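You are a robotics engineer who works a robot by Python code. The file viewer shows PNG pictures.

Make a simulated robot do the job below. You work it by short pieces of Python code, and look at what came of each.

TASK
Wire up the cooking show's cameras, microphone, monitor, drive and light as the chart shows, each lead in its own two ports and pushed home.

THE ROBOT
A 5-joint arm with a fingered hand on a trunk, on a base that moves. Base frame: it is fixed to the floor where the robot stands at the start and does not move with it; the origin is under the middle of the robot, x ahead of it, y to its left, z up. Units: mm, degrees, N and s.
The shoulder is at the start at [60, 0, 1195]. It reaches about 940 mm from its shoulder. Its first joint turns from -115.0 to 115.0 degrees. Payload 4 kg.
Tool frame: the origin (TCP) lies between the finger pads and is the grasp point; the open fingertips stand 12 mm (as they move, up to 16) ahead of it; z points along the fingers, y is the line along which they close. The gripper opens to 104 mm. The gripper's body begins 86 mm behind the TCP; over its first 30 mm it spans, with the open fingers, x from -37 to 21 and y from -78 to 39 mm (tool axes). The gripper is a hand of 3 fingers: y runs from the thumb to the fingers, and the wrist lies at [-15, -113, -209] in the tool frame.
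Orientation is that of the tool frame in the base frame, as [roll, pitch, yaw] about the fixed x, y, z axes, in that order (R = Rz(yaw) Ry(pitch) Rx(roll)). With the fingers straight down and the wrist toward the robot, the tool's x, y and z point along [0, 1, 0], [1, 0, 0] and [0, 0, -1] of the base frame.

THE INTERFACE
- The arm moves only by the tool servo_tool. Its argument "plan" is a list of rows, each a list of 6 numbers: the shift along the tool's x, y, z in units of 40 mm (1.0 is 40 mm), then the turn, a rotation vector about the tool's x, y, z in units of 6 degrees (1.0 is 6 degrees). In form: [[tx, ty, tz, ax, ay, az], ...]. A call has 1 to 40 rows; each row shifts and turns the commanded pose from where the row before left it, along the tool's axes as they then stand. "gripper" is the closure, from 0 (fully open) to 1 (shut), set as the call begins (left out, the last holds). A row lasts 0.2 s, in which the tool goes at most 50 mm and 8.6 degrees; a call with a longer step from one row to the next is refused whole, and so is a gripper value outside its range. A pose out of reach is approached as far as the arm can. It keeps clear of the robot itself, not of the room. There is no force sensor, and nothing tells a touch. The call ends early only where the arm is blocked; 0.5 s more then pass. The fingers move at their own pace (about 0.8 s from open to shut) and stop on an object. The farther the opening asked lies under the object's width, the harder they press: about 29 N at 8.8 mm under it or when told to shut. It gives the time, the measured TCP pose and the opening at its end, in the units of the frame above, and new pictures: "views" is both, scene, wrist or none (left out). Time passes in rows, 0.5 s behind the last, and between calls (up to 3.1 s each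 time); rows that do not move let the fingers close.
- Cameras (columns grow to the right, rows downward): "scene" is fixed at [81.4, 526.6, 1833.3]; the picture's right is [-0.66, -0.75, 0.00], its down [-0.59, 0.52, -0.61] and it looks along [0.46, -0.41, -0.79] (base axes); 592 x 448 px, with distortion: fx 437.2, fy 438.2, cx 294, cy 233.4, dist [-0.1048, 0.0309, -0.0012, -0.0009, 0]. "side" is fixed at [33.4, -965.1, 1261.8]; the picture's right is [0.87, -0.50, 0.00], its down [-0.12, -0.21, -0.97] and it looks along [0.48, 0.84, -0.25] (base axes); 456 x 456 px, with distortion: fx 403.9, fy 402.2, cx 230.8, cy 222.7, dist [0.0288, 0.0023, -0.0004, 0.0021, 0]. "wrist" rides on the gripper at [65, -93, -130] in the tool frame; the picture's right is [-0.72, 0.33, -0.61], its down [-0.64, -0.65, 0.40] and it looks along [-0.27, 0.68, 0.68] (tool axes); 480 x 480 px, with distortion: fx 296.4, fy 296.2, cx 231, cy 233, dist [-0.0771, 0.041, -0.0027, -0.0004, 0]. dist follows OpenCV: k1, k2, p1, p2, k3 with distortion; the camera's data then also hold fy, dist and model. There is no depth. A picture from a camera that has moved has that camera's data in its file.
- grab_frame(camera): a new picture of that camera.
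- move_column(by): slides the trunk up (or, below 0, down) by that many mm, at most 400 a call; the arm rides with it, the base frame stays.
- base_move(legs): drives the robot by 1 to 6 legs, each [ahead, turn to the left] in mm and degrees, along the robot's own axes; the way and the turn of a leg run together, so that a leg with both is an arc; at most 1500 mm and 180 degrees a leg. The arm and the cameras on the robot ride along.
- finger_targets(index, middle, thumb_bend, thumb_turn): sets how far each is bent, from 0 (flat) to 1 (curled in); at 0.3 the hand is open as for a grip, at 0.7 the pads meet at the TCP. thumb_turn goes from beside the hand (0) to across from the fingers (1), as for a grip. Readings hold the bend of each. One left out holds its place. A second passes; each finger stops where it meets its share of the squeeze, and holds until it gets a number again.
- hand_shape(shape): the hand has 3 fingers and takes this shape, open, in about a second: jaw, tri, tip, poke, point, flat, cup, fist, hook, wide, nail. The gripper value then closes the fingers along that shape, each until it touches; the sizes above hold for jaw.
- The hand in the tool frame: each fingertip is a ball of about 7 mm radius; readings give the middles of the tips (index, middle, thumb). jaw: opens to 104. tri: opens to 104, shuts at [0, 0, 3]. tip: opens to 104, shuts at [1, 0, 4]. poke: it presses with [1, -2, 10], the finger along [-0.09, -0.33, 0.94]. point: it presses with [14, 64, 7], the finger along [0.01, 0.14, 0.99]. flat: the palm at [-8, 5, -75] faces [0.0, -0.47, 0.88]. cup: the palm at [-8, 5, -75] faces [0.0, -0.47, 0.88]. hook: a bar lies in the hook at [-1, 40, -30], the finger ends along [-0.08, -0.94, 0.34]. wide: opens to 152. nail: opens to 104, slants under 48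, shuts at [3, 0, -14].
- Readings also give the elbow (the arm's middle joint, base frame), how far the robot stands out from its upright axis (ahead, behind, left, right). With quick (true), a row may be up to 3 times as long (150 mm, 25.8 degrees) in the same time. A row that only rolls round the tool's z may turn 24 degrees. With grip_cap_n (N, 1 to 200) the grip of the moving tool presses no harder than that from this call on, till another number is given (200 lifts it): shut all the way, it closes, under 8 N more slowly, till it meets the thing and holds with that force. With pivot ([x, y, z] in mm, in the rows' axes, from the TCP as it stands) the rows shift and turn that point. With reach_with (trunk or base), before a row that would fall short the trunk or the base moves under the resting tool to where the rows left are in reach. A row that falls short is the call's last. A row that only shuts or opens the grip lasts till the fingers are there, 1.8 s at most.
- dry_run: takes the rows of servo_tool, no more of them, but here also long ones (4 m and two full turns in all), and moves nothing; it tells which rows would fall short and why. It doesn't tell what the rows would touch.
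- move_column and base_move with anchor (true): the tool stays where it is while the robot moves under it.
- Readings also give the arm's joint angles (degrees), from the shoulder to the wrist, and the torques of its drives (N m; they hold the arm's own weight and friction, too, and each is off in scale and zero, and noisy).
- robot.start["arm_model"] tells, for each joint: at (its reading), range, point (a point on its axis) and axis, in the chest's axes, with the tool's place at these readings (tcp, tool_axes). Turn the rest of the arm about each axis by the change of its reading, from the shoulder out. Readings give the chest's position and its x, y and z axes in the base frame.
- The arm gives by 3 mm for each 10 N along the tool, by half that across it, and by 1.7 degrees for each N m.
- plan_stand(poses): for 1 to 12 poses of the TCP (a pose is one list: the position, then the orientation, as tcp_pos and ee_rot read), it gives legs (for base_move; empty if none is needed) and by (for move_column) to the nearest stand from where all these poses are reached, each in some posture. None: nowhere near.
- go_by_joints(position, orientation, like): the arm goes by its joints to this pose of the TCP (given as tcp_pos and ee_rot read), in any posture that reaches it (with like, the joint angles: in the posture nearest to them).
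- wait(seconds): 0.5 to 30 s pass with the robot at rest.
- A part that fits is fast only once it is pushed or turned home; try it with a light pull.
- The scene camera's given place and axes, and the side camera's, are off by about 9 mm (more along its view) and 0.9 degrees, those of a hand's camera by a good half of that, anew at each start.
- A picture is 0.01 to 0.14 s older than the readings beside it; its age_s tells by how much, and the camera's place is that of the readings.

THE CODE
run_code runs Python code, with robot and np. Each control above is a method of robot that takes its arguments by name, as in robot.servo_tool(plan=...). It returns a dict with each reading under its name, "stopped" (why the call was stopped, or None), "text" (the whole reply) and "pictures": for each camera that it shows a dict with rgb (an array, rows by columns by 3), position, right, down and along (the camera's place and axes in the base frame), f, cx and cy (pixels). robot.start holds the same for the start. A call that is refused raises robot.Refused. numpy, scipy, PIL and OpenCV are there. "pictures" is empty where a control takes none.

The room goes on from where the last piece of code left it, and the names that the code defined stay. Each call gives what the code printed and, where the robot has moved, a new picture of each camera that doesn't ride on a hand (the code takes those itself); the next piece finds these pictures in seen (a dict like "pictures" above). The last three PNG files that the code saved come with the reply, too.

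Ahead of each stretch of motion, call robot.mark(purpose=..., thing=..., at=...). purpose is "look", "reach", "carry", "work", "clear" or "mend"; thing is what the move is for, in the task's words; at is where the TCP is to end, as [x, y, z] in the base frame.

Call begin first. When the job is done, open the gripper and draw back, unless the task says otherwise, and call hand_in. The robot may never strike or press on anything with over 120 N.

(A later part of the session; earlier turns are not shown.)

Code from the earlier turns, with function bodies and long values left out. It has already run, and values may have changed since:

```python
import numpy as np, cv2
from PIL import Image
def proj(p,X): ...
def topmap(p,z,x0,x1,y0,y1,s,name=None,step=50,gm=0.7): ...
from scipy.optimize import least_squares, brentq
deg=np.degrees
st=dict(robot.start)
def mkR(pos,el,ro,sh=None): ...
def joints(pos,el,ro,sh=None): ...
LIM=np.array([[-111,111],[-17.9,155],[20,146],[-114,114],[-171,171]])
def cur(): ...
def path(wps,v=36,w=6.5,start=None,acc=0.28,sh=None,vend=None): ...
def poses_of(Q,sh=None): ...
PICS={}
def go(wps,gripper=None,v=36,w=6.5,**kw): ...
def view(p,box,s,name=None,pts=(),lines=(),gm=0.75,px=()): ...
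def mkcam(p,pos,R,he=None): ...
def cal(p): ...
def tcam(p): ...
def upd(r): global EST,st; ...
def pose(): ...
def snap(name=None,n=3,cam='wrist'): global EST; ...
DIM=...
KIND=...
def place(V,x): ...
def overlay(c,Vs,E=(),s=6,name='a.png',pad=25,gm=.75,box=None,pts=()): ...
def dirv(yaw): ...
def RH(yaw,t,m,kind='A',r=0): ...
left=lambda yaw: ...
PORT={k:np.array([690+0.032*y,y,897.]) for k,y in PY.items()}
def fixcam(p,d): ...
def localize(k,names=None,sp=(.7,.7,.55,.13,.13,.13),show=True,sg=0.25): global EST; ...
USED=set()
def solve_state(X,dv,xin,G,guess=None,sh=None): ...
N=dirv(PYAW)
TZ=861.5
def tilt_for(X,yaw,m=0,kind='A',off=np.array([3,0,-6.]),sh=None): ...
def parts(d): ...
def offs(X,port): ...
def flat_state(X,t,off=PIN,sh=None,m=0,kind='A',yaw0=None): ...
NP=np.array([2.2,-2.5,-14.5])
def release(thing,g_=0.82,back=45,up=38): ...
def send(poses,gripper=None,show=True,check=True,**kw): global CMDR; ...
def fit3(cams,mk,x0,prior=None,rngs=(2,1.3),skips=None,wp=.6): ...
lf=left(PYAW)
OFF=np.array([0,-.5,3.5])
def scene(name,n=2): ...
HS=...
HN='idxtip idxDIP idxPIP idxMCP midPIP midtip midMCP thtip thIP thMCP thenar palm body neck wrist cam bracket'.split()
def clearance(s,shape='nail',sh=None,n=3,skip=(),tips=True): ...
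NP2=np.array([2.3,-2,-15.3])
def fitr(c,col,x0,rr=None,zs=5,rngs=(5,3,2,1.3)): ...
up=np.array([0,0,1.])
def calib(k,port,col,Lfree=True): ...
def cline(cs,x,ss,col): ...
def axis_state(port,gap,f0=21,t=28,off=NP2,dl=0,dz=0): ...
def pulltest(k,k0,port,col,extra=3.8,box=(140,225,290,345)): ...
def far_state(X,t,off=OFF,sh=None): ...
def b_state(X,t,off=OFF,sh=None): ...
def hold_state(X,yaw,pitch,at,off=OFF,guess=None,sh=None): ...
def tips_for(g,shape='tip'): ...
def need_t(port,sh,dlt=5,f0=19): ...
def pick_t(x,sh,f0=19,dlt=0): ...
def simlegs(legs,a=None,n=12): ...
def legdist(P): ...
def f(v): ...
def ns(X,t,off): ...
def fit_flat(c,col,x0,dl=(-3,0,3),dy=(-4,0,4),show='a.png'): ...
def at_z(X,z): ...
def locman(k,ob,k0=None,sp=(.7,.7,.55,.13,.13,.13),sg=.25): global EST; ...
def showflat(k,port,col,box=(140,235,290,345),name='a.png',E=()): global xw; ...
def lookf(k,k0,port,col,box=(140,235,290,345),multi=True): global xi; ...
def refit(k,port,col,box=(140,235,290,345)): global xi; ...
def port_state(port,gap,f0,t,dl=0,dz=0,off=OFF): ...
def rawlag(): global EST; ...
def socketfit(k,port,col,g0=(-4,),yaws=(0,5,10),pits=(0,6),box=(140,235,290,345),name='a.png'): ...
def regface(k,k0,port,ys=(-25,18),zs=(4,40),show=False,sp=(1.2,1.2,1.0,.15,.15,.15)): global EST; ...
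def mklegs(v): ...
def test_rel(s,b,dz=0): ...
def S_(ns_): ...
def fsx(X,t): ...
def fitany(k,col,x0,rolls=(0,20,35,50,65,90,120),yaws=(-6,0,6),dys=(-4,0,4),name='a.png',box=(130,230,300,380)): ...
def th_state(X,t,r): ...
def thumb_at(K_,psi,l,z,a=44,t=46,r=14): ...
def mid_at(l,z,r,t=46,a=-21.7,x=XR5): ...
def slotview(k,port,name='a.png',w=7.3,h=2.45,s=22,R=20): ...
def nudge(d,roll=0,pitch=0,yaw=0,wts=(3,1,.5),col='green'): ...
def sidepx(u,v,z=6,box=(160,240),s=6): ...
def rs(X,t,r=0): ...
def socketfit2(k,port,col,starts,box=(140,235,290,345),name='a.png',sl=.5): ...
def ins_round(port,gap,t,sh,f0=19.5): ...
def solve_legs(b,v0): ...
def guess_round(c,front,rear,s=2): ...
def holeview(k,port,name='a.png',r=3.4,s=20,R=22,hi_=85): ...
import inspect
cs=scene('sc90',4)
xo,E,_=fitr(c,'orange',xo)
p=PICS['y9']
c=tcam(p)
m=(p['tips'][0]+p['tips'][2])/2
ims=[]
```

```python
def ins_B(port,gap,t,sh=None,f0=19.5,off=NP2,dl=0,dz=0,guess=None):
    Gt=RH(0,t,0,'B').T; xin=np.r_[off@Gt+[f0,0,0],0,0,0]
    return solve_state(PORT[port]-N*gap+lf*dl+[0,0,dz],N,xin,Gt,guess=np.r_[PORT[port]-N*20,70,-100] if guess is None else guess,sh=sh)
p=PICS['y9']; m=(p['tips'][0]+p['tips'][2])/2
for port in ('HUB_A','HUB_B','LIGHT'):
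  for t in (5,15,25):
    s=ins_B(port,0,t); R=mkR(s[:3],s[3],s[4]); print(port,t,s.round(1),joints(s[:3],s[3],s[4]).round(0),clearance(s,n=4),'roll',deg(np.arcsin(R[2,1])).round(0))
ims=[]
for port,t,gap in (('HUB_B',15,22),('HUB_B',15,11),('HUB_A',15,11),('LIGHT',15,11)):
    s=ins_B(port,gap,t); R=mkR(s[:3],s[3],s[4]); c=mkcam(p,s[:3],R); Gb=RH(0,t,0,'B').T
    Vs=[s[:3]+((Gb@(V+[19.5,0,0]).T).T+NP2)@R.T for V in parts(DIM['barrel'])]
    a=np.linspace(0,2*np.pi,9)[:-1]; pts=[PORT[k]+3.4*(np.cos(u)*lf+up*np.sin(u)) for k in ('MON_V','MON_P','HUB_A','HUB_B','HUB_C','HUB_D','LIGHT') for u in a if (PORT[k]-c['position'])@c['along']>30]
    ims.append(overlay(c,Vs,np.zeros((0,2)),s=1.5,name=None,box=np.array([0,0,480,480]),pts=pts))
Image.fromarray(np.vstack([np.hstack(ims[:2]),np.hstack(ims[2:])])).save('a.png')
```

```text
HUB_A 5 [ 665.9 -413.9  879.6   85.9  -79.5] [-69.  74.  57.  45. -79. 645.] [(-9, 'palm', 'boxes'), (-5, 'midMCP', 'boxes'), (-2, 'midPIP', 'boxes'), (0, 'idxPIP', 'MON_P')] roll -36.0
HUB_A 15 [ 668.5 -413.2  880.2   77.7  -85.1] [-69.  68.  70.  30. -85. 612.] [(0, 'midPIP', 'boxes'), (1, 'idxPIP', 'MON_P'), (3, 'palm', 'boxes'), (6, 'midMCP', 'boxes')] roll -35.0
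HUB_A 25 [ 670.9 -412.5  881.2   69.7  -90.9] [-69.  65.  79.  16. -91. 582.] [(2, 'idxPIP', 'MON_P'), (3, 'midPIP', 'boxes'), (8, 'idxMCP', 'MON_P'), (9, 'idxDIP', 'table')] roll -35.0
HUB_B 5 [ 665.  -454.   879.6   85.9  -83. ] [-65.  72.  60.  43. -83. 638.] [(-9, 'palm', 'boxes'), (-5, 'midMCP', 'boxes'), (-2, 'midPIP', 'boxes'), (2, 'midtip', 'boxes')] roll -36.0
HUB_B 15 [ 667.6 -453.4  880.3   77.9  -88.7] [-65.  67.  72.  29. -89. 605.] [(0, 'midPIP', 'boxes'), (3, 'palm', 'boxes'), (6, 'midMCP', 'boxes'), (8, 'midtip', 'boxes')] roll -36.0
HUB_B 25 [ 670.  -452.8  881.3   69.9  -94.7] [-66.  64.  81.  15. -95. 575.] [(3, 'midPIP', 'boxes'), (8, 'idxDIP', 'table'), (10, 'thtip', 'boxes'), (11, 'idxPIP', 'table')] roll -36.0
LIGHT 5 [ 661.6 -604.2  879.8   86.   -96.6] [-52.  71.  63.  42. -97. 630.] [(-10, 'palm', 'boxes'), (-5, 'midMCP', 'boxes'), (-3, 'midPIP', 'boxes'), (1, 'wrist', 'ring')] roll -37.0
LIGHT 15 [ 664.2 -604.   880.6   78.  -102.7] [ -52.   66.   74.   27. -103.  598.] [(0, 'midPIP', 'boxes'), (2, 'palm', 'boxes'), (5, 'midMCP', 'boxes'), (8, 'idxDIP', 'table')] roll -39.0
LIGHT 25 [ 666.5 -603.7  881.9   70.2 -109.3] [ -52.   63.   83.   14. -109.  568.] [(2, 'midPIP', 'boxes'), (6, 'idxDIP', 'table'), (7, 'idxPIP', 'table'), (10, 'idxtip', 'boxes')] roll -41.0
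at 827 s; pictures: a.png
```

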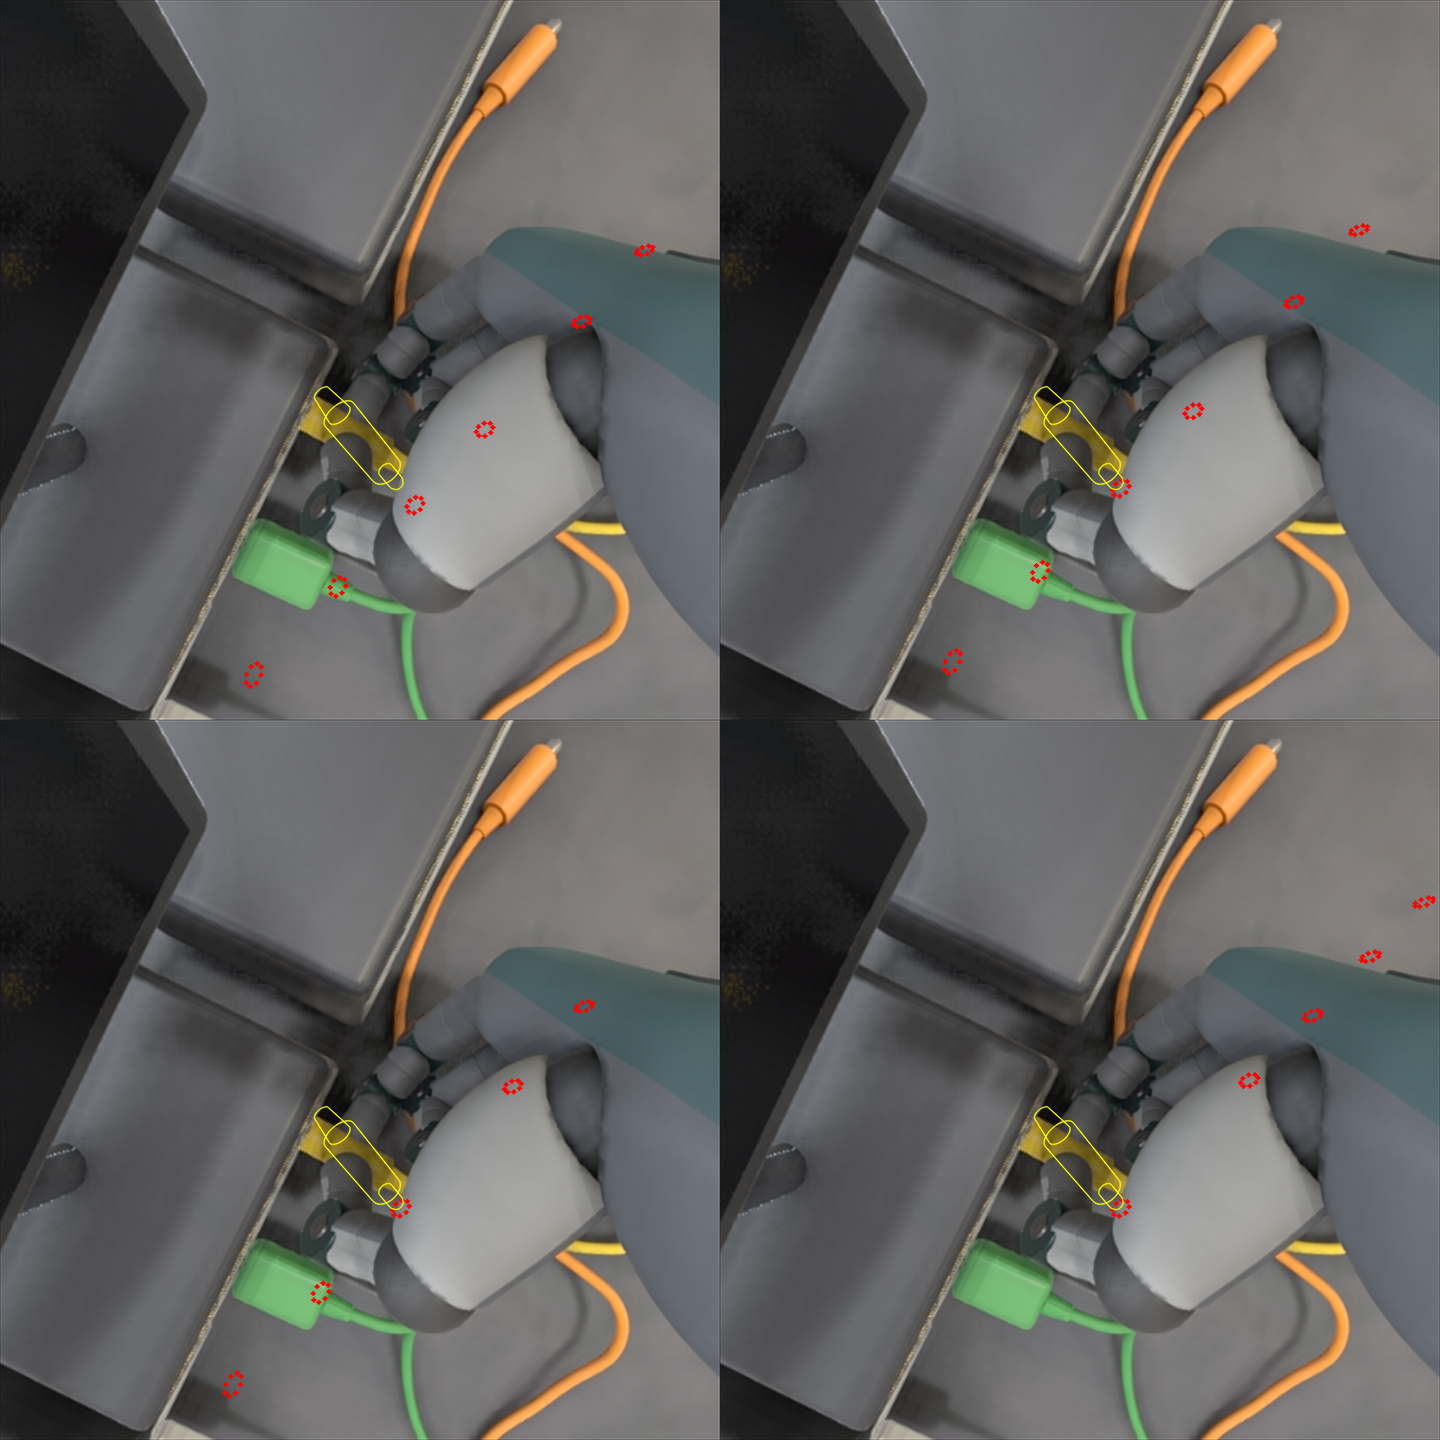

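```python
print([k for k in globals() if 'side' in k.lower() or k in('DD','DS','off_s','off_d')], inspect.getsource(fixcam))
sd_=snap('sd90',5,'side')
view(sd_,(240,255,430,365),7,name='a.png',gm=.55)
print([k for k in PICS][-25:])
```

```text
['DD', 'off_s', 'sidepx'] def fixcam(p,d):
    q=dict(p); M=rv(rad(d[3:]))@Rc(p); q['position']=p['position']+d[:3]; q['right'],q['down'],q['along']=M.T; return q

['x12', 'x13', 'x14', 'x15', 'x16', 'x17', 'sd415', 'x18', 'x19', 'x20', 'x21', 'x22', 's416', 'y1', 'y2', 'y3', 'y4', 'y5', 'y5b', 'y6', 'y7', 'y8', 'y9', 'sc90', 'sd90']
at 827 s; pictures: a.png
```

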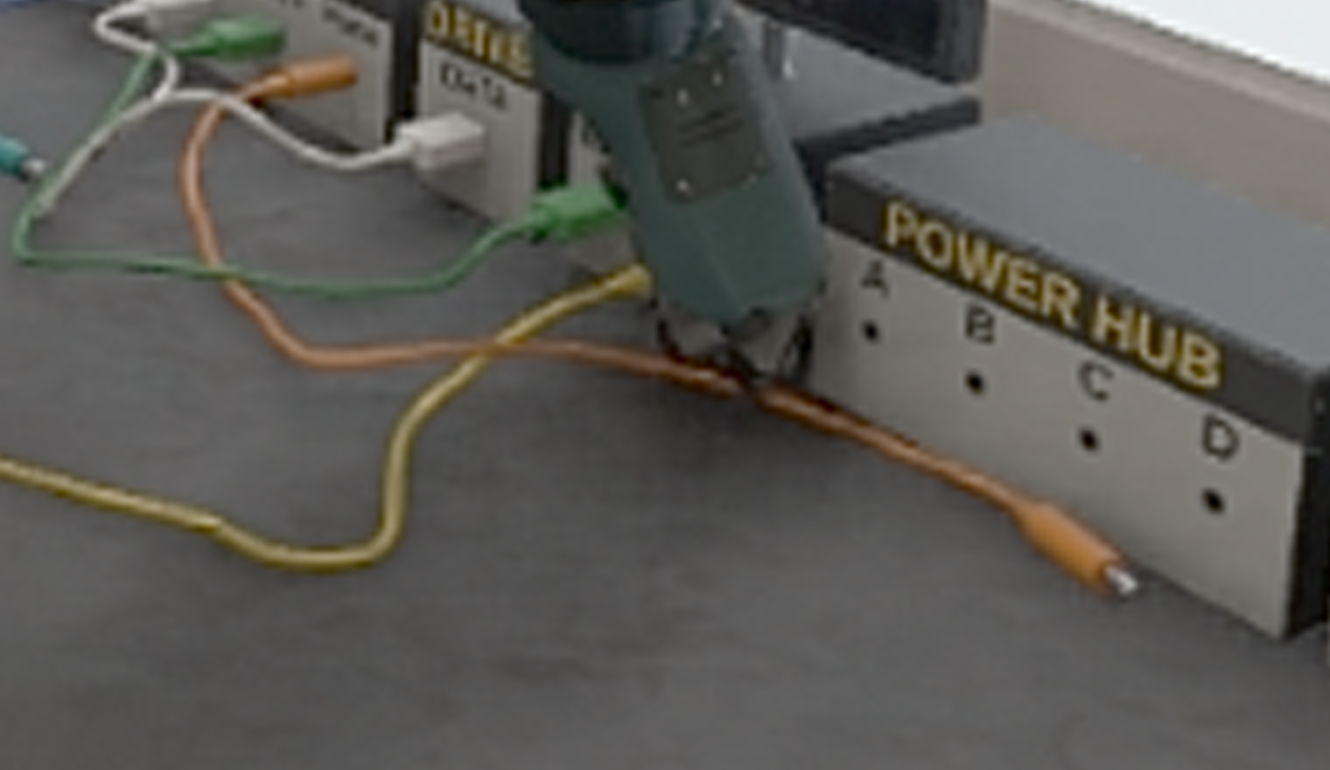

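```python
PT=np.array([14,63,0.])
def pt_state(X,el=48,ro=0,off=None):
    off=PT if off is None else off
    f=lambda v: v+mkR(v,el,ro)@off-np.array(X,float)
    return np.r_[least_squares(f,np.array(X,float)-[60,0,0]).x,el,ro]
sh_=pt_state([652,-524,TZ+42]); print(sh_,mkR(sh_[:3],48,0).round(2),joints(sh_[:3],48,0))
s0=cur(); zt=pose()[1][:,2]
W=[s0+np.r_[-zt*13-N*4,0,0],s0+np.r_[-zt*40-N*38,-2,-8],np.r_[590,-430,TZ+72,56,55],sh_]
Q=path(W)
for q in Q: print(q.round(0),clearance(q,n=2,skip=()))
```

```text
[ 588.45 -533.81  898.     48.      0.  ] [[ 0.07  0.99  0.09]
 [ 1.   -0.07 -0.01]
 [ 0.    0.09 -1.  ]] [-52.91  53.22 114.09 -29.3    0.   440.31]
[ 666. -337.  886.   72.  119.] [(-1, 'thtip', 'MON_P'), (0, 'idxtip', 'MON_P')]
[ 655. -344.  894.   72.  119.] [(7, 'thtip', 'MON_P'), (8, 'idxtip', 'MON_P')]
[ 631. -351.  903.   71.  116.] [(19, 'idxtip', 'MON_P'), (20, 'thtip', 'MON_P')]
[ 613. -362.  911.   69.  109.] [(38, 'midPIP', 'table'), (39, 'idxDIP', 'table')]
[ 606. -372.  917.   67.  102.] [(44, 'midPIP', 'table'), (46, 'idxDIP', 'table')]
[ 601. -381.  922.   65.   95.] [(50, 'midPIP', 'table'), (52, 'idxDIP', 'table')]
[ 598. -389.  925.   64.   88.] [(55, 'midPIP', 'table'), (57, 'idxDIP', 'table')]
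[ 595. -397.  928.   62.   81.] [(57, 'idxPIP', 'boxes'), (60, 'midPIP', 'table')]
[ 593. -405.  930.   60.   74.] [(55, 'idxPIP', 'boxes'), (64, 'idxDIP', 'boxes')]
[ 591. -414.  932.   58.   67.] [(53, 'idxPIP', 'boxes'), (63, 'idxDIP', 'boxes')]
[ 590. -423.  933.   57.   60.] [(52, 'idxPIP', 'boxes'), (62, 'idxDIP', 'boxes')]
[ 590. -434.  933.   56.   53.] [(50, 'idxPIP', 'boxes'), (61, 'idxDIP', 'boxes')]
[ 590. -445.  932.   54.   46.] [(49, 'idxPIP', 'boxes'), (60, 'idxDIP', 'boxes')]
[ 589. -457.  930.   53.   38.] [(48, 'idxPIP', 'boxes'), (59, 'idxDIP', 'boxes')]
[ 589. -470.  926.   52.   31.] [(46, 'idxPIP', 'boxes'), (58, 'idxDIP', 'boxes')]
[ 589. -484.  922.   51.   24.] [(44, 'idxPIP', 'boxes'), (57, 'idxDIP', 'boxes')]
[ 589. -498.  916.   50.   17.] [(43, 'idxPIP', 'boxes'), (57, 'idxDIP', 'boxes')]
[ 589. -512.  909.   49.   10.] [(41, 'idxPIP', 'boxes'), (53, 'thtip', 'table')]
[ 588. -524.  903.   48.    5.] [(40, 'idxPIP', 'boxes'), (47, 'thtip', 'table')]
[ 588. -531.  900.   48.    1.] [(40, 'idxPIP', 'boxes'), (43, 'thtip', 'table')]
[ 588. -534.  898.   48.   -0.] [(40, 'idxPIP', 'boxes'), (41, 'thtip', 'table')]
at 827 s; pictures: none, as the robot has not moved
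```

```python
w0=release('yellow lead',0.8)
s0=cur(); zt=pose()[1][:,2]
sh_[2]+=4
W=[s0+np.r_[-zt*13-N*4,0,0],s0+np.r_[-zt*40-N*38,-2,-8],np.r_[590,-430,TZ+72,56,55],sh_]
robot.mark(purpose='reach',thing='orange lead',at=[float(v) for v in sh_[:3]])
go(W,v=36,w=7.5)
upd(robot.hand_shape(shape='point')); print(st['fingertips'],st['bend'])
p=snap('o1',3); print(localize('o1'))
Image.fromarray(PICS['o1']['rgb']).resize((960,960),Image.BICUBIC).save('b.png')
```

```text
t=832.7 n=19 tcp=[ 589.1 -533.5  903.2] err=[0.65 0.31 1.2 ] rot=[-0.    0.01 -0.05] w=22.1 tips=[2.6, 17.5, -14.1],[1.8, -18.7, -15.0] q=[-52.8, 52.6, 0.0, 114.3, 0.0, -28.9, 0.0] tq=[-0.02, -18.8, 0.25, -3.41, -0.04, -0.8, 0.09]
[[14.0, 64.2, -1.0], [-10.2, -7.3, -54.8], [18.0, 32.1, -26.0]] [0.28, 0.99, 1.0, 0.62]
loc o1 [ 1.02  0.09  0.64  0.04 -0.06 -0.04] ['HUB_A', 'HUB_B', 'HUB_C'] max px 0.07
[ 1.02  0.09  0.64  0.04 -0.06 -0.04]
at 834 s; pictures: scene, side, b.png
```

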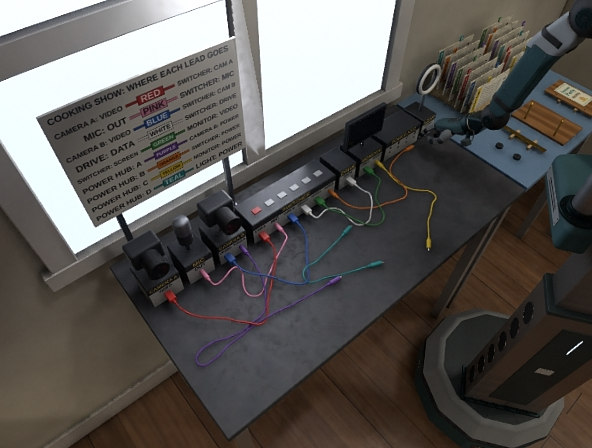

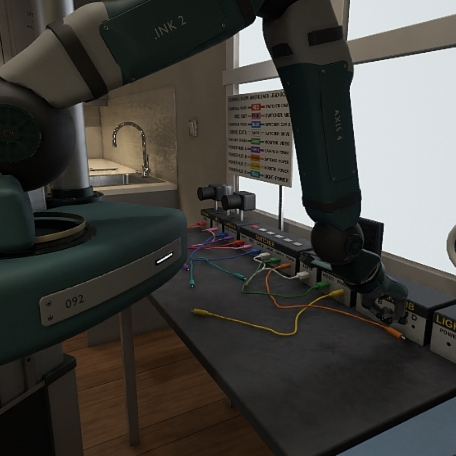

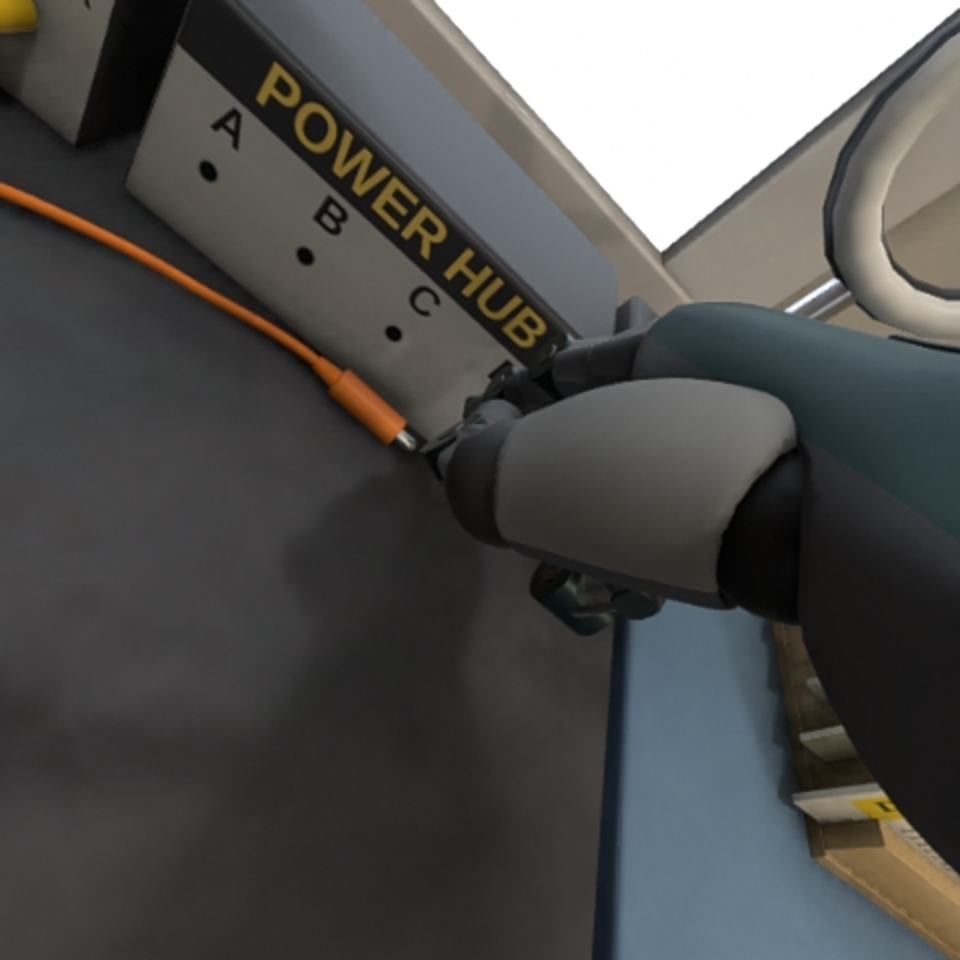

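```python
c=cal(PICS['o1']); c9=cal(PICS['y9'])
xo=guess_round(c,(397,432),(338,381)); print(xo)
xo,E,Vs=fitr(c,'orange',xo,zs=1)
dd=DIM['barrel']; mk2=lambda v:[[place(V,np.r_[v[:5],0]) for V in parts(dd)]]*2
x2,sd,E2,res=fit3([c,c9],mk2,xo[:5],rngs=(6,4,2,1.3)); print(x2-[0,0,TZ,0,0],res, offs(x2[:3],'HUB_D'))
im1=overlay(c,mk2(x2)[0],E2[0],s=8,name=None); im2=overlay(c9,mk2(x2)[0],E2[1],s=6,name=None)
Image.fromarray(im1).save('a.png'); Image.fromarray(im2).save('b.png')
topmap(c,TZ+4,560,700,-560,-330,4,name='c.png',step=20)
```

```text
[ 667.78 -512.72  867.35  -93.64    0.      0.  ]
plug [ 669.84 -512.89    3.77  -92.84   -1.77    0.  ] [0.09] tips [[12.1, -15.8, 44.3], [7.4, -49.9, 66.4]]
[ 668.22 -512.5     5.16  -92.99   -1.76] [0.13, 0.54] [-11.4   14.27 -26.3 ]
at 834 s; pictures: a.png, b.png, c.png
```

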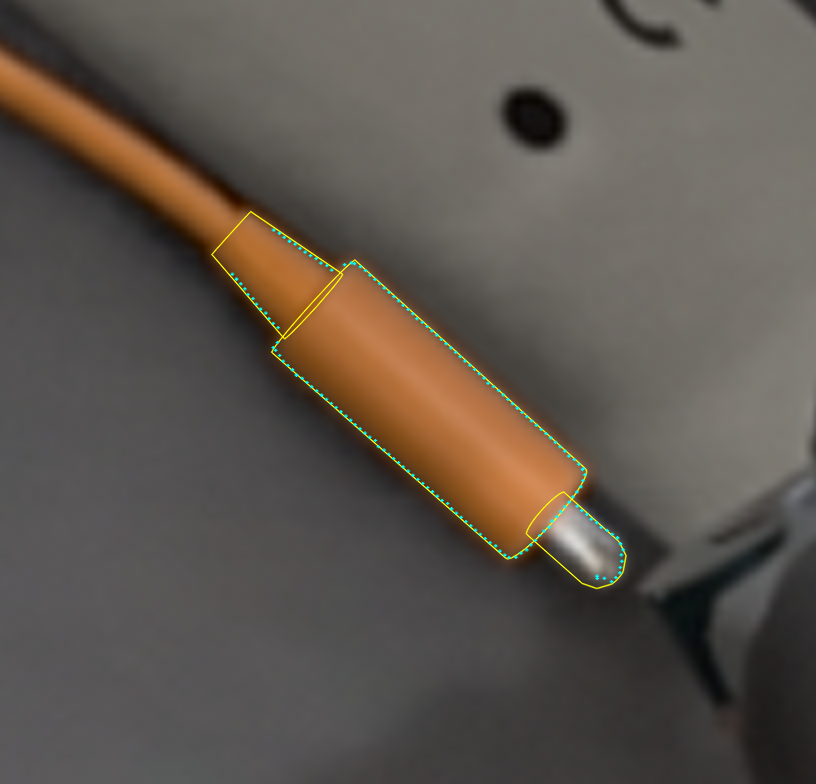

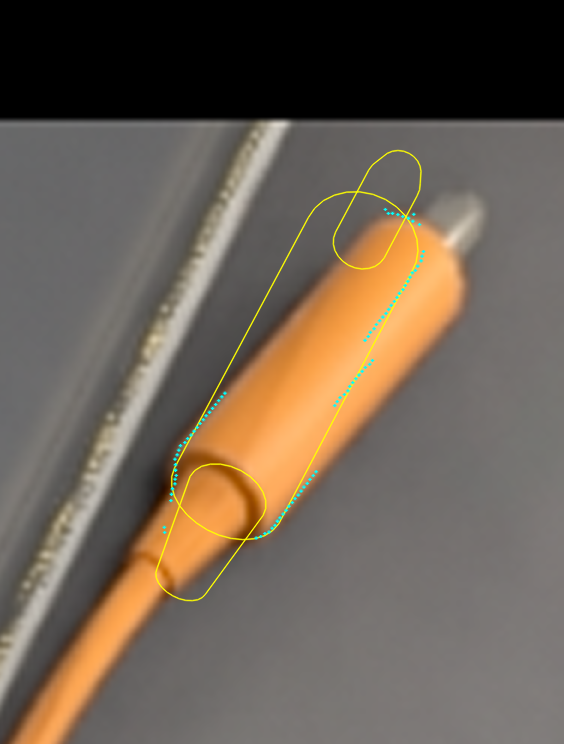

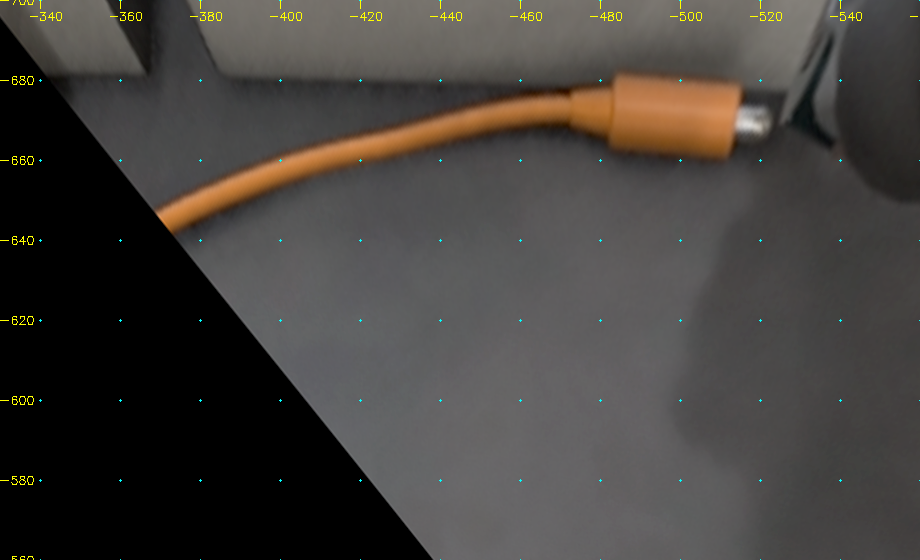

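```python
PT=np.array(st['fingertips'][0])
F=lambda y,d,z: np.r_[(PORT['HUB_B']+lf*(y-PORT['HUB_B'][1])-N*d)[:2],TZ+z]
W=[pt_state(F(-450,16,40),49.5),pt_state(F(-412,10,26),50),pt_state(F(-410,9.5,9),50),pt_state(F(-430,10.5,7.4),50),pt_state(F(-468,13,7.4),50),pt_state(F(-484,24,7.4),50),pt_state(F(-490,42,7.4),50)]
robot.mark(purpose='work',thing='orange lead',at=[float(v) for v in W[-1][:3]])
Q1=path(W[:3],v=28); Q2=path(W[3:],v=13,start=W[2])
Q=np.vstack([Q1,Q2]); print(len(Q1),len(Q2))
T=np.array([q[:3]+mkR(q[:3],q[3],q[4])@PT for q in Q]); print(np.array([offs(x,'HUB_B')+[0,-447,31.5] for x in T]).round(1).tolist())
send(poses_of(Q))
p=snap('o2',3); print(localize('o2'))
Image.fromarray(PICS['o2']['rgb']).resize((960,960),Image.BICUBIC).save('b.png')
```

```text
8 11
[[-25.1, -519.8, 48.0], [-23.5, -506.6, 47.3], [-20.8, -485.2, 45.2], [-17.0, -456.6, 41.2], [-12.8, -428.8, 35.3], [-9.9, -411.7, 25.2], [-9.5, -410.0, 13.5], [-9.5, -409.9, 9.1], [-9.6, -412.1, 8.8], [-9.9, -417.7, 8.2], [-10.3, -426.9, 7.5], [-10.9, -439.5, 7.5], [-11.4, -453.0, 7.5], [-12.7, -466.5, 7.5], [-18.1, -478.3, 7.5], [-27.1, -485.7, 7.5], [-34.9, -488.8, 7.5], [-40.0, -489.8, 7.5], [-42.0, -489.9, 7.5]]
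t=838.4 n=19 tcp=[ 573.9 -501.6  863.7] err=[ 0.11  0.65 -0.83] rot=[-0.11  0.01  0.1 ] w=95.9 tips=[14.0, 61.9, -0.5],[18.0, 30.9, -26.9] q=[-56.1, 57.5, 0.0, 113.2, 0.0, -30.7, -0.1] tq=[-0.17, -19.17, 0.22, -3.04, 0.01, -0.63, 0.09]
loc o2 [ 1.13  0.11  1.13  0.02 -0.08 -0.02] ['HUB_A', 'HUB_B', 'HUB_C'] max px 0.23
[ 1.13  0.11  1.13  0.02 -0.08 -0.02]
at 839 s; pictures: scene, side, b.png
```

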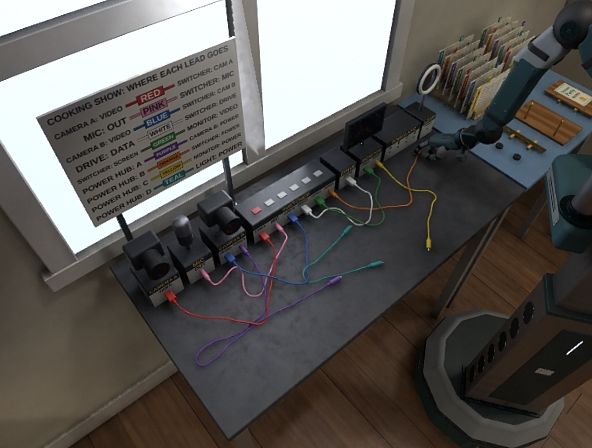

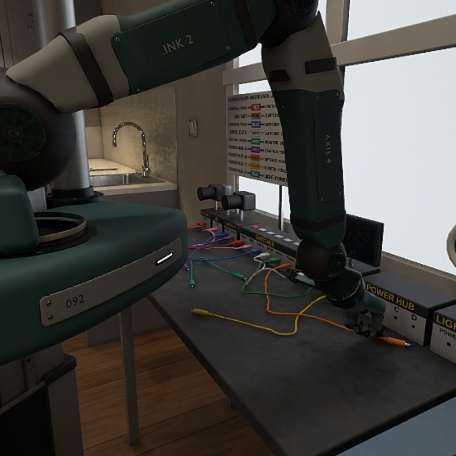

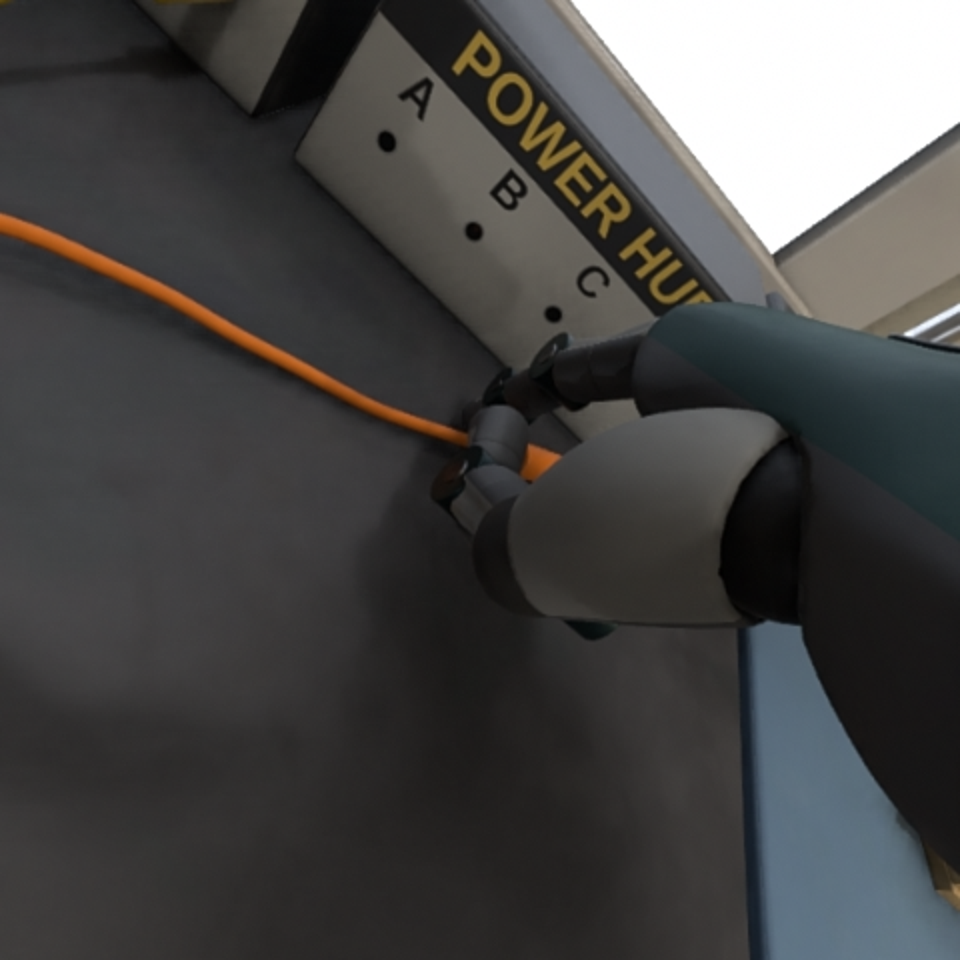

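```python
U=(np.array([[871,329],[975,382],[1089,439],[1214,500.]])+.5)/7-.5+[240,255]
X=np.array([PORT[k] for k in('HUB_A','HUB_B','HUB_C','HUB_D')])
f=lambda d: np.r_[((proj(fixcam(PICS['sd90'],d),X)-U)/.2).ravel(),d[:3]/7,d[3:]/.7]
r_=least_squares(f,np.zeros(6)); DSD=r_.x; print(DSD,r_.fun[:8]*.2)
def side(name,n=3):
    PICS[name]=fixcam(snap(None,n,'side'),DSD); return PICS[name]
sd_=side('sd91',4)
view(sd_,(280,280,440,370),8,name='a.png',gm=.55,pts=[PORT[k] for k in PORT])
im=topmap(sd_,TZ+5,520,700,-620,-320,3,step=20); im2=topmap(cal(PICS['o2']),TZ+4,520,700,-620,-320,3,step=20)
Image.fromarray(np.vstack([im,im2])).save('b.png')
```

```text
[ 1.76  3.94  2.36  0.18 -0.37  0.15] [-0.02  0.09  0.05 -0.05  0.03 -0.09 -0.06  0.04]
at 839 s; pictures: a.png, b.png
```

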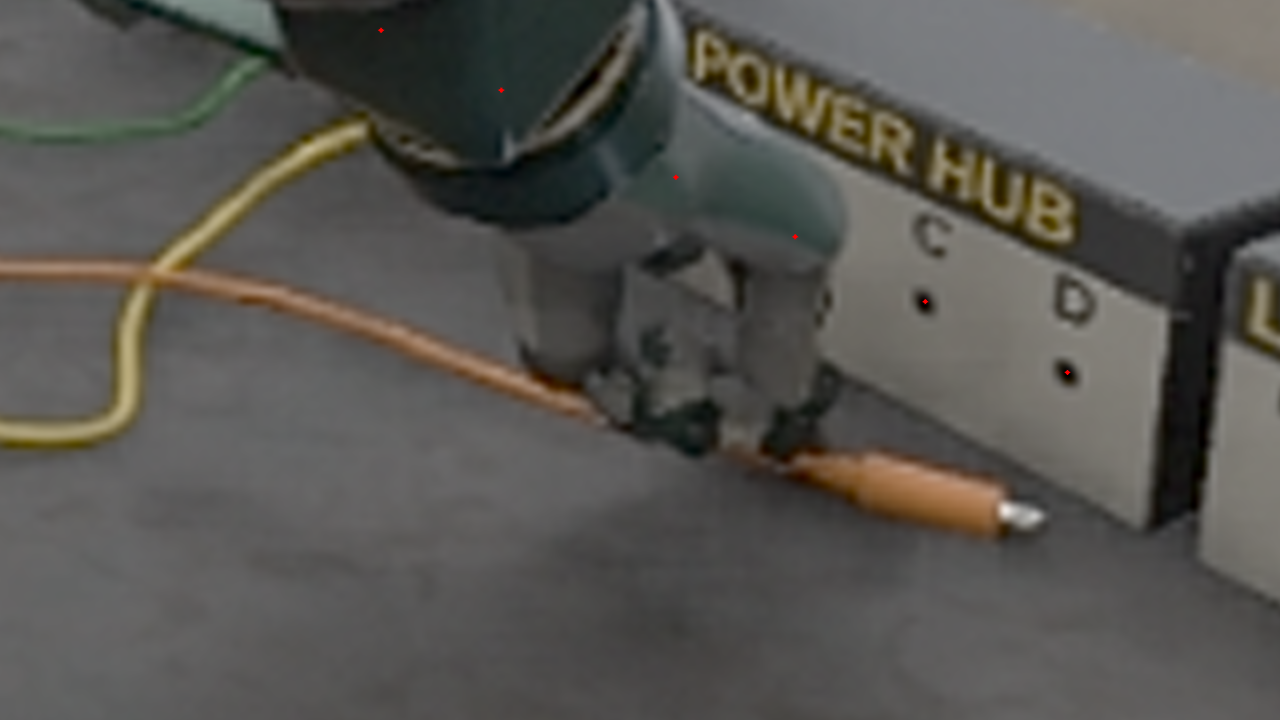

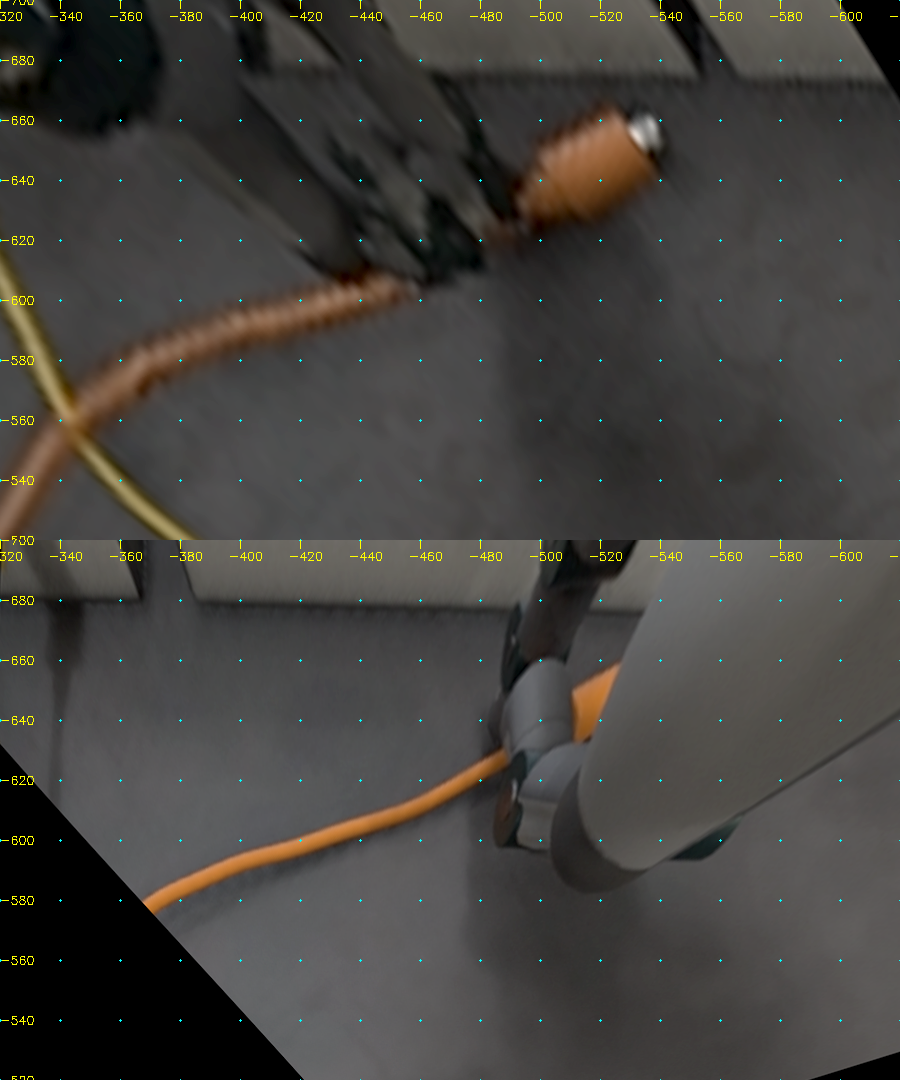

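```python
def Bpick(xw,t=None,f0=21,z=6.3,off=NP,dl=0,sh=None):
    X=xw[:3]-dirv(xw[3])*f0+left(xw[3])*dl; X[2]=TZ+z
    if t is None: t=-tilt_for(X,xw[3]+180,0,'A',off=off,sh=sh)[0]
    s,y=flat_state(X,-t,off=off,sh=sh); return s,t,y-180
for dx,dy,yw in ((0,0,-58),(-15,-8,-56),(-25,-14,-54)):
    xw=np.array([652+dx,-532+dy,TZ+6,yw]); s,t,y=Bpick(xw); print(s.round(1),t,y,joints(s[:3],s[3],s[4]).round(0),clearance(s,n=6))
```

```text
[ 647.6 -520.2  856.    45.   -41.1] 27.701716124482726 -58.00000000000021 [-57.  64.  99. -28. -41. 506.] [(-3, 'idxPIP', 'boxes'), (-2, 'idxtip', 'table'), (-2, 'thtip', 'table'), (1, 'idxDIP', 'table'), (1, 'midPIP', 'boxes'), (4, 'thIP', 'table')]
[ 632.6 -528.9  856.5   43.3  -44.9] 30.911099748170926 -55.99999999999878 [-56.  63. 103. -33. -45. 489.] [(-2, 'idxtip', 'table'), (-2, 'thtip', 'table'), (0, 'idxDIP', 'table'), (4, 'thIP', 'table'), (13, 'midPIP', 'table'), (15, 'idxPIP', 'boxes')]
[ 622.5 -535.6  857.    41.3  -48.5] 34.215481079230884 -53.99999999997817 [-56.  63. 106. -38. -49. 476.] [(-2, 'idxtip', 'table'), (-2, 'thtip', 'table'), (0, 'idxDIP', 'table'), (4, 'thIP', 'table'), (14, 'idxPIP', 'table'), (14, 'midPIP', 'table')]
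at 839 s; pictures: none, as the robot has not moved
```

```python
PT=np.array(st['fingertips'][0])
W=[pt_state(F(-495,54,7.6),50),pt_state(F(-500,66,7.8),50)]
Q1=path(W,v=13); W2=[pt_state(F(-499,62,20),50),pt_state(F(-500,52,42),49,-6)]
Q2=path(W2,v=20,start=W[-1])
robot.mark(purpose='work',thing='orange lead',at=[float(v) for v in W[-1][:3]])
send(poses_of(np.vstack([Q1,Q2])))
upd(robot.hand_shape(shape='nail')); print(st['fingertips'],st['bend'])
p=snap('o3',3); print(localize('o3'))
Image.fromarray(PICS['o3']['rgb']).resize((960,960),Image.BICUBIC).save('b.png')
sd_=side('sd92',3); topmap(sd_,TZ+5,520,700,-620,-320,3,step=20,name='a.png')
```

```text
t=841.2 n=12 tcp=[ 564.5 -515.9  899.8] err=[-2.29  0.07 -0.01] rot=[-0.08  0.05  0.08] w=95.9 tips=[14.0, 63.1, -0.5],[18.0, 30.9, -26.9] q=[-55.0, 51.4, 0.0, 118.0, 0.0, -30.4, -6.1] tq=[-0.81, -18.78, 0.22, -3.04, 0.0, -0.67, 0.17]
[[-0.3, 58.8, 1.4], [-9.5, -3.5, -48.7], [1.4, -56.5, 2.7]] [0.3, 0.94, 0.32, 0.97]
loc o3 [ 1.4  -0.13  0.52  0.01 -0.06 -0.05] ['HUB_A', 'HUB_B', 'HUB_C'] max px 0.19
[ 1.4  -0.13  0.52  0.01 -0.06 -0.05]
at 842 s; pictures: scene, side, b.png, a.png
```

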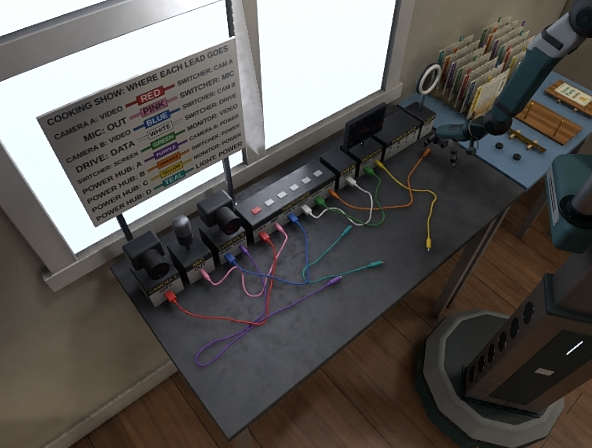

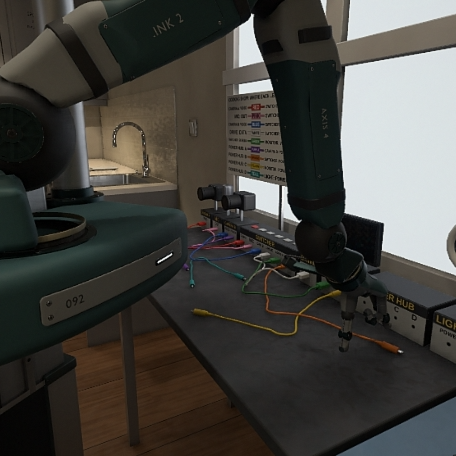

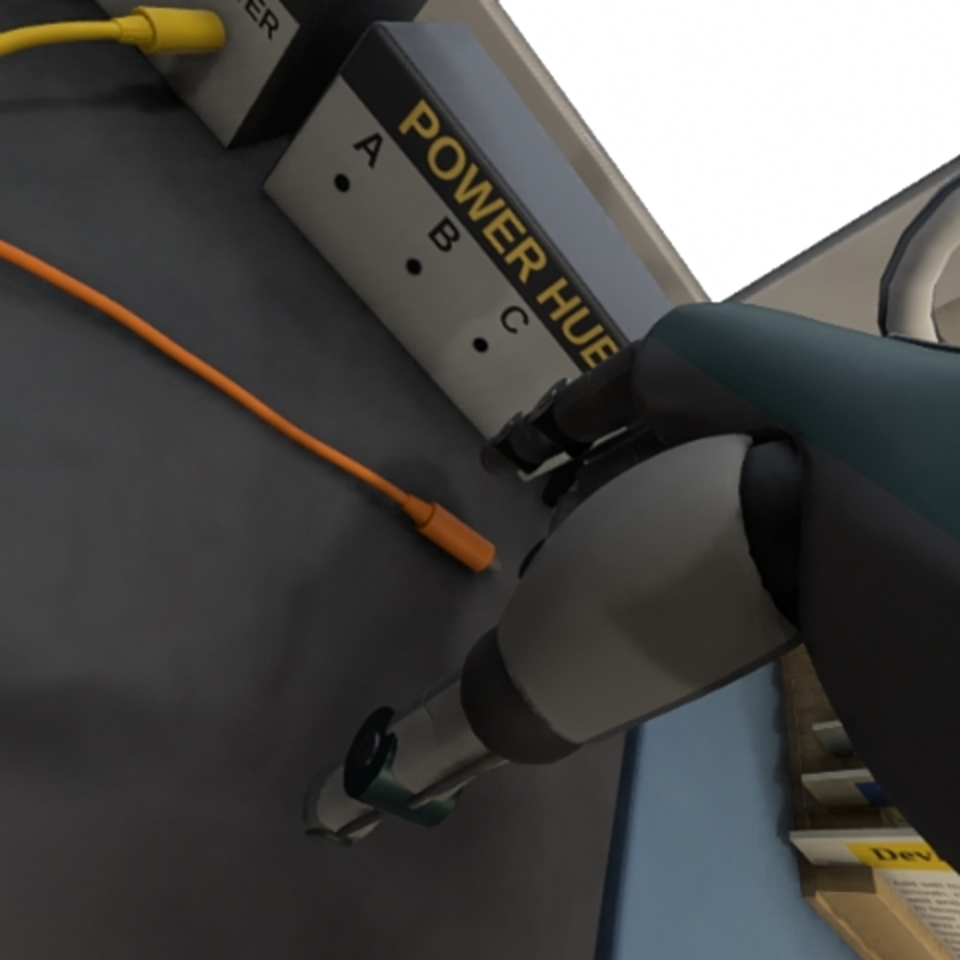

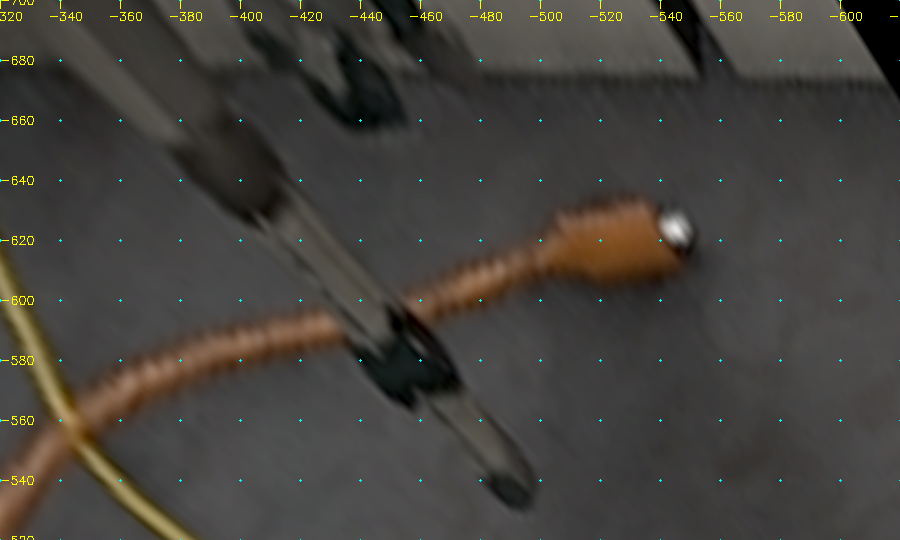

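```python
c=cal(PICS['o3'])
xo=guess_round(c,(487,558),(428,516)); print(xo)
xo,E,Vs=fitr(c,'orange',xo,zs=.5)
overlay(c,Vs,E,s=8,name='a.png')
for t in (None,18,22,25):
    s,t_,y=Bpick(xo,t); print(s.round(1),t_,y,joints(s[:3],s[3],s[4]).round(0),clearance(s,n=6))
```

```text
[ 621.93 -544.49  867.35  -78.08    0.      0.  ]
plug [ 620.64 -542.35    6.06  -77.19   -1.71    0.  ] [0.04] tips [[-27.6, 10.8, 35.7], [-48.6, -102.2, 26.4]]
[ 619.5 -526.2  854.    51.6  -18.4] 11.292671370955434 -77.19402347626384 [-55.  61. 102. -21. -18. 497.] [(-2, 'idxtip', 'table'), (-2, 'thtip', 'table'), (1, 'idxDIP', 'table'), (5, 'thIP', 'table'), (10, 'idxPIP', 'boxes'), (11, 'midPIP', 'table')]
[ 620.7 -527.1  854.7   49.4  -28.4] 18 -68.88014753000162 [-55.  62. 103. -25. -28. 493.] [(-2, 'idxtip', 'table'), (-2, 'thtip', 'table'), (1, 'idxDIP', 'table'), (5, 'thIP', 'table'), (12, 'midPIP', 'table'), (15, 'idxPIP', 'boxes')]
[ 621.5 -527.5  855.2   47.8  -33.9] 22 -64.42056207341359 [-56.  62. 103. -27. -34. 489.] [(-2, 'idxtip', 'table'), (-2, 'thtip', 'table'), (1, 'idxDIP', 'table'), (5, 'thIP', 'table'), (13, 'midPIP', 'table'), (17, 'idxPIP', 'table')]
[ 622.1 -527.8  855.6   46.4  -37.8] 25 -61.33991784334937 [-56.  62. 104. -30. -38. 486.] [(-2, 'idxtip', 'table'), (-2, 'thtip', 'table'), (1, 'idxDIP', 'table'), (5, 'thIP', 'table'), (13, 'midPIP', 'table'), (16, 'idxPIP', 'table')]
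at 842 s; pictures: a.png
```

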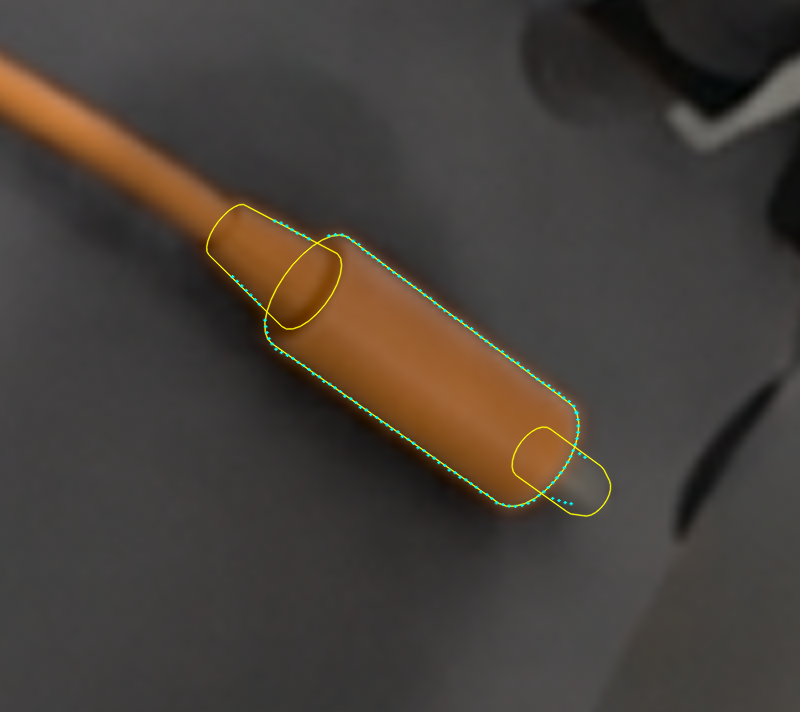

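```python
s,t_,y=Bpick(xo,None,f0=20.5)
robot.mark(purpose='reach',thing='orange lead',at=[float(v) for v in s[:3]])
go([s+[-10,2,26,0,2],s+[0,0,10,0,0],s+[0,0,1.2,0,0]],gripper=0.78,v=20)
p=snap('o4',3); print(localize('o4')); c=cal(p)
xo2,E,Vs=fitr(c,'orange',xo,zs=.5)
overlay(c,Vs,E,s=8,name='a.png',pad=35)
Image.fromarray(PICS['o4']['rgb']).resize((960,960),Image.BICUBIC).save('b.png')
```

```text
t=844.2 n=8 tcp=[ 620.4 -526.9  853.8] err=[ 0.75 -0.21 -1.41] rot=[ 0.22  0.05 -0.31] w=21.9 tips=[3.3, 16.8, -15.3],[2.1, -18.2, -14.8] q=[-54.8, 61.3, 0.0, 101.8, 0.0, -21.6, -18.1] tq=[-0.19, -20.54, 0.37, -3.6, -0.01, -0.65, 0.1]
loc o4 [ 0.55 -0.61  0.41  0.02 -0.01 -0.04] ['HUB_A', 'HUB_B', 'HUB_C'] max px 0.07
[ 0.55 -0.61  0.41  0.02 -0.01 -0.04]
plug [ 620.34 -541.54    6.68  -77.06   -1.86    0.  ] [0.08] tips [[-20.0, 20.1, 0.1], [-19.0, -14.9, -0.1]]
at 844 s; pictures: scene, side, a.png, b.png
```

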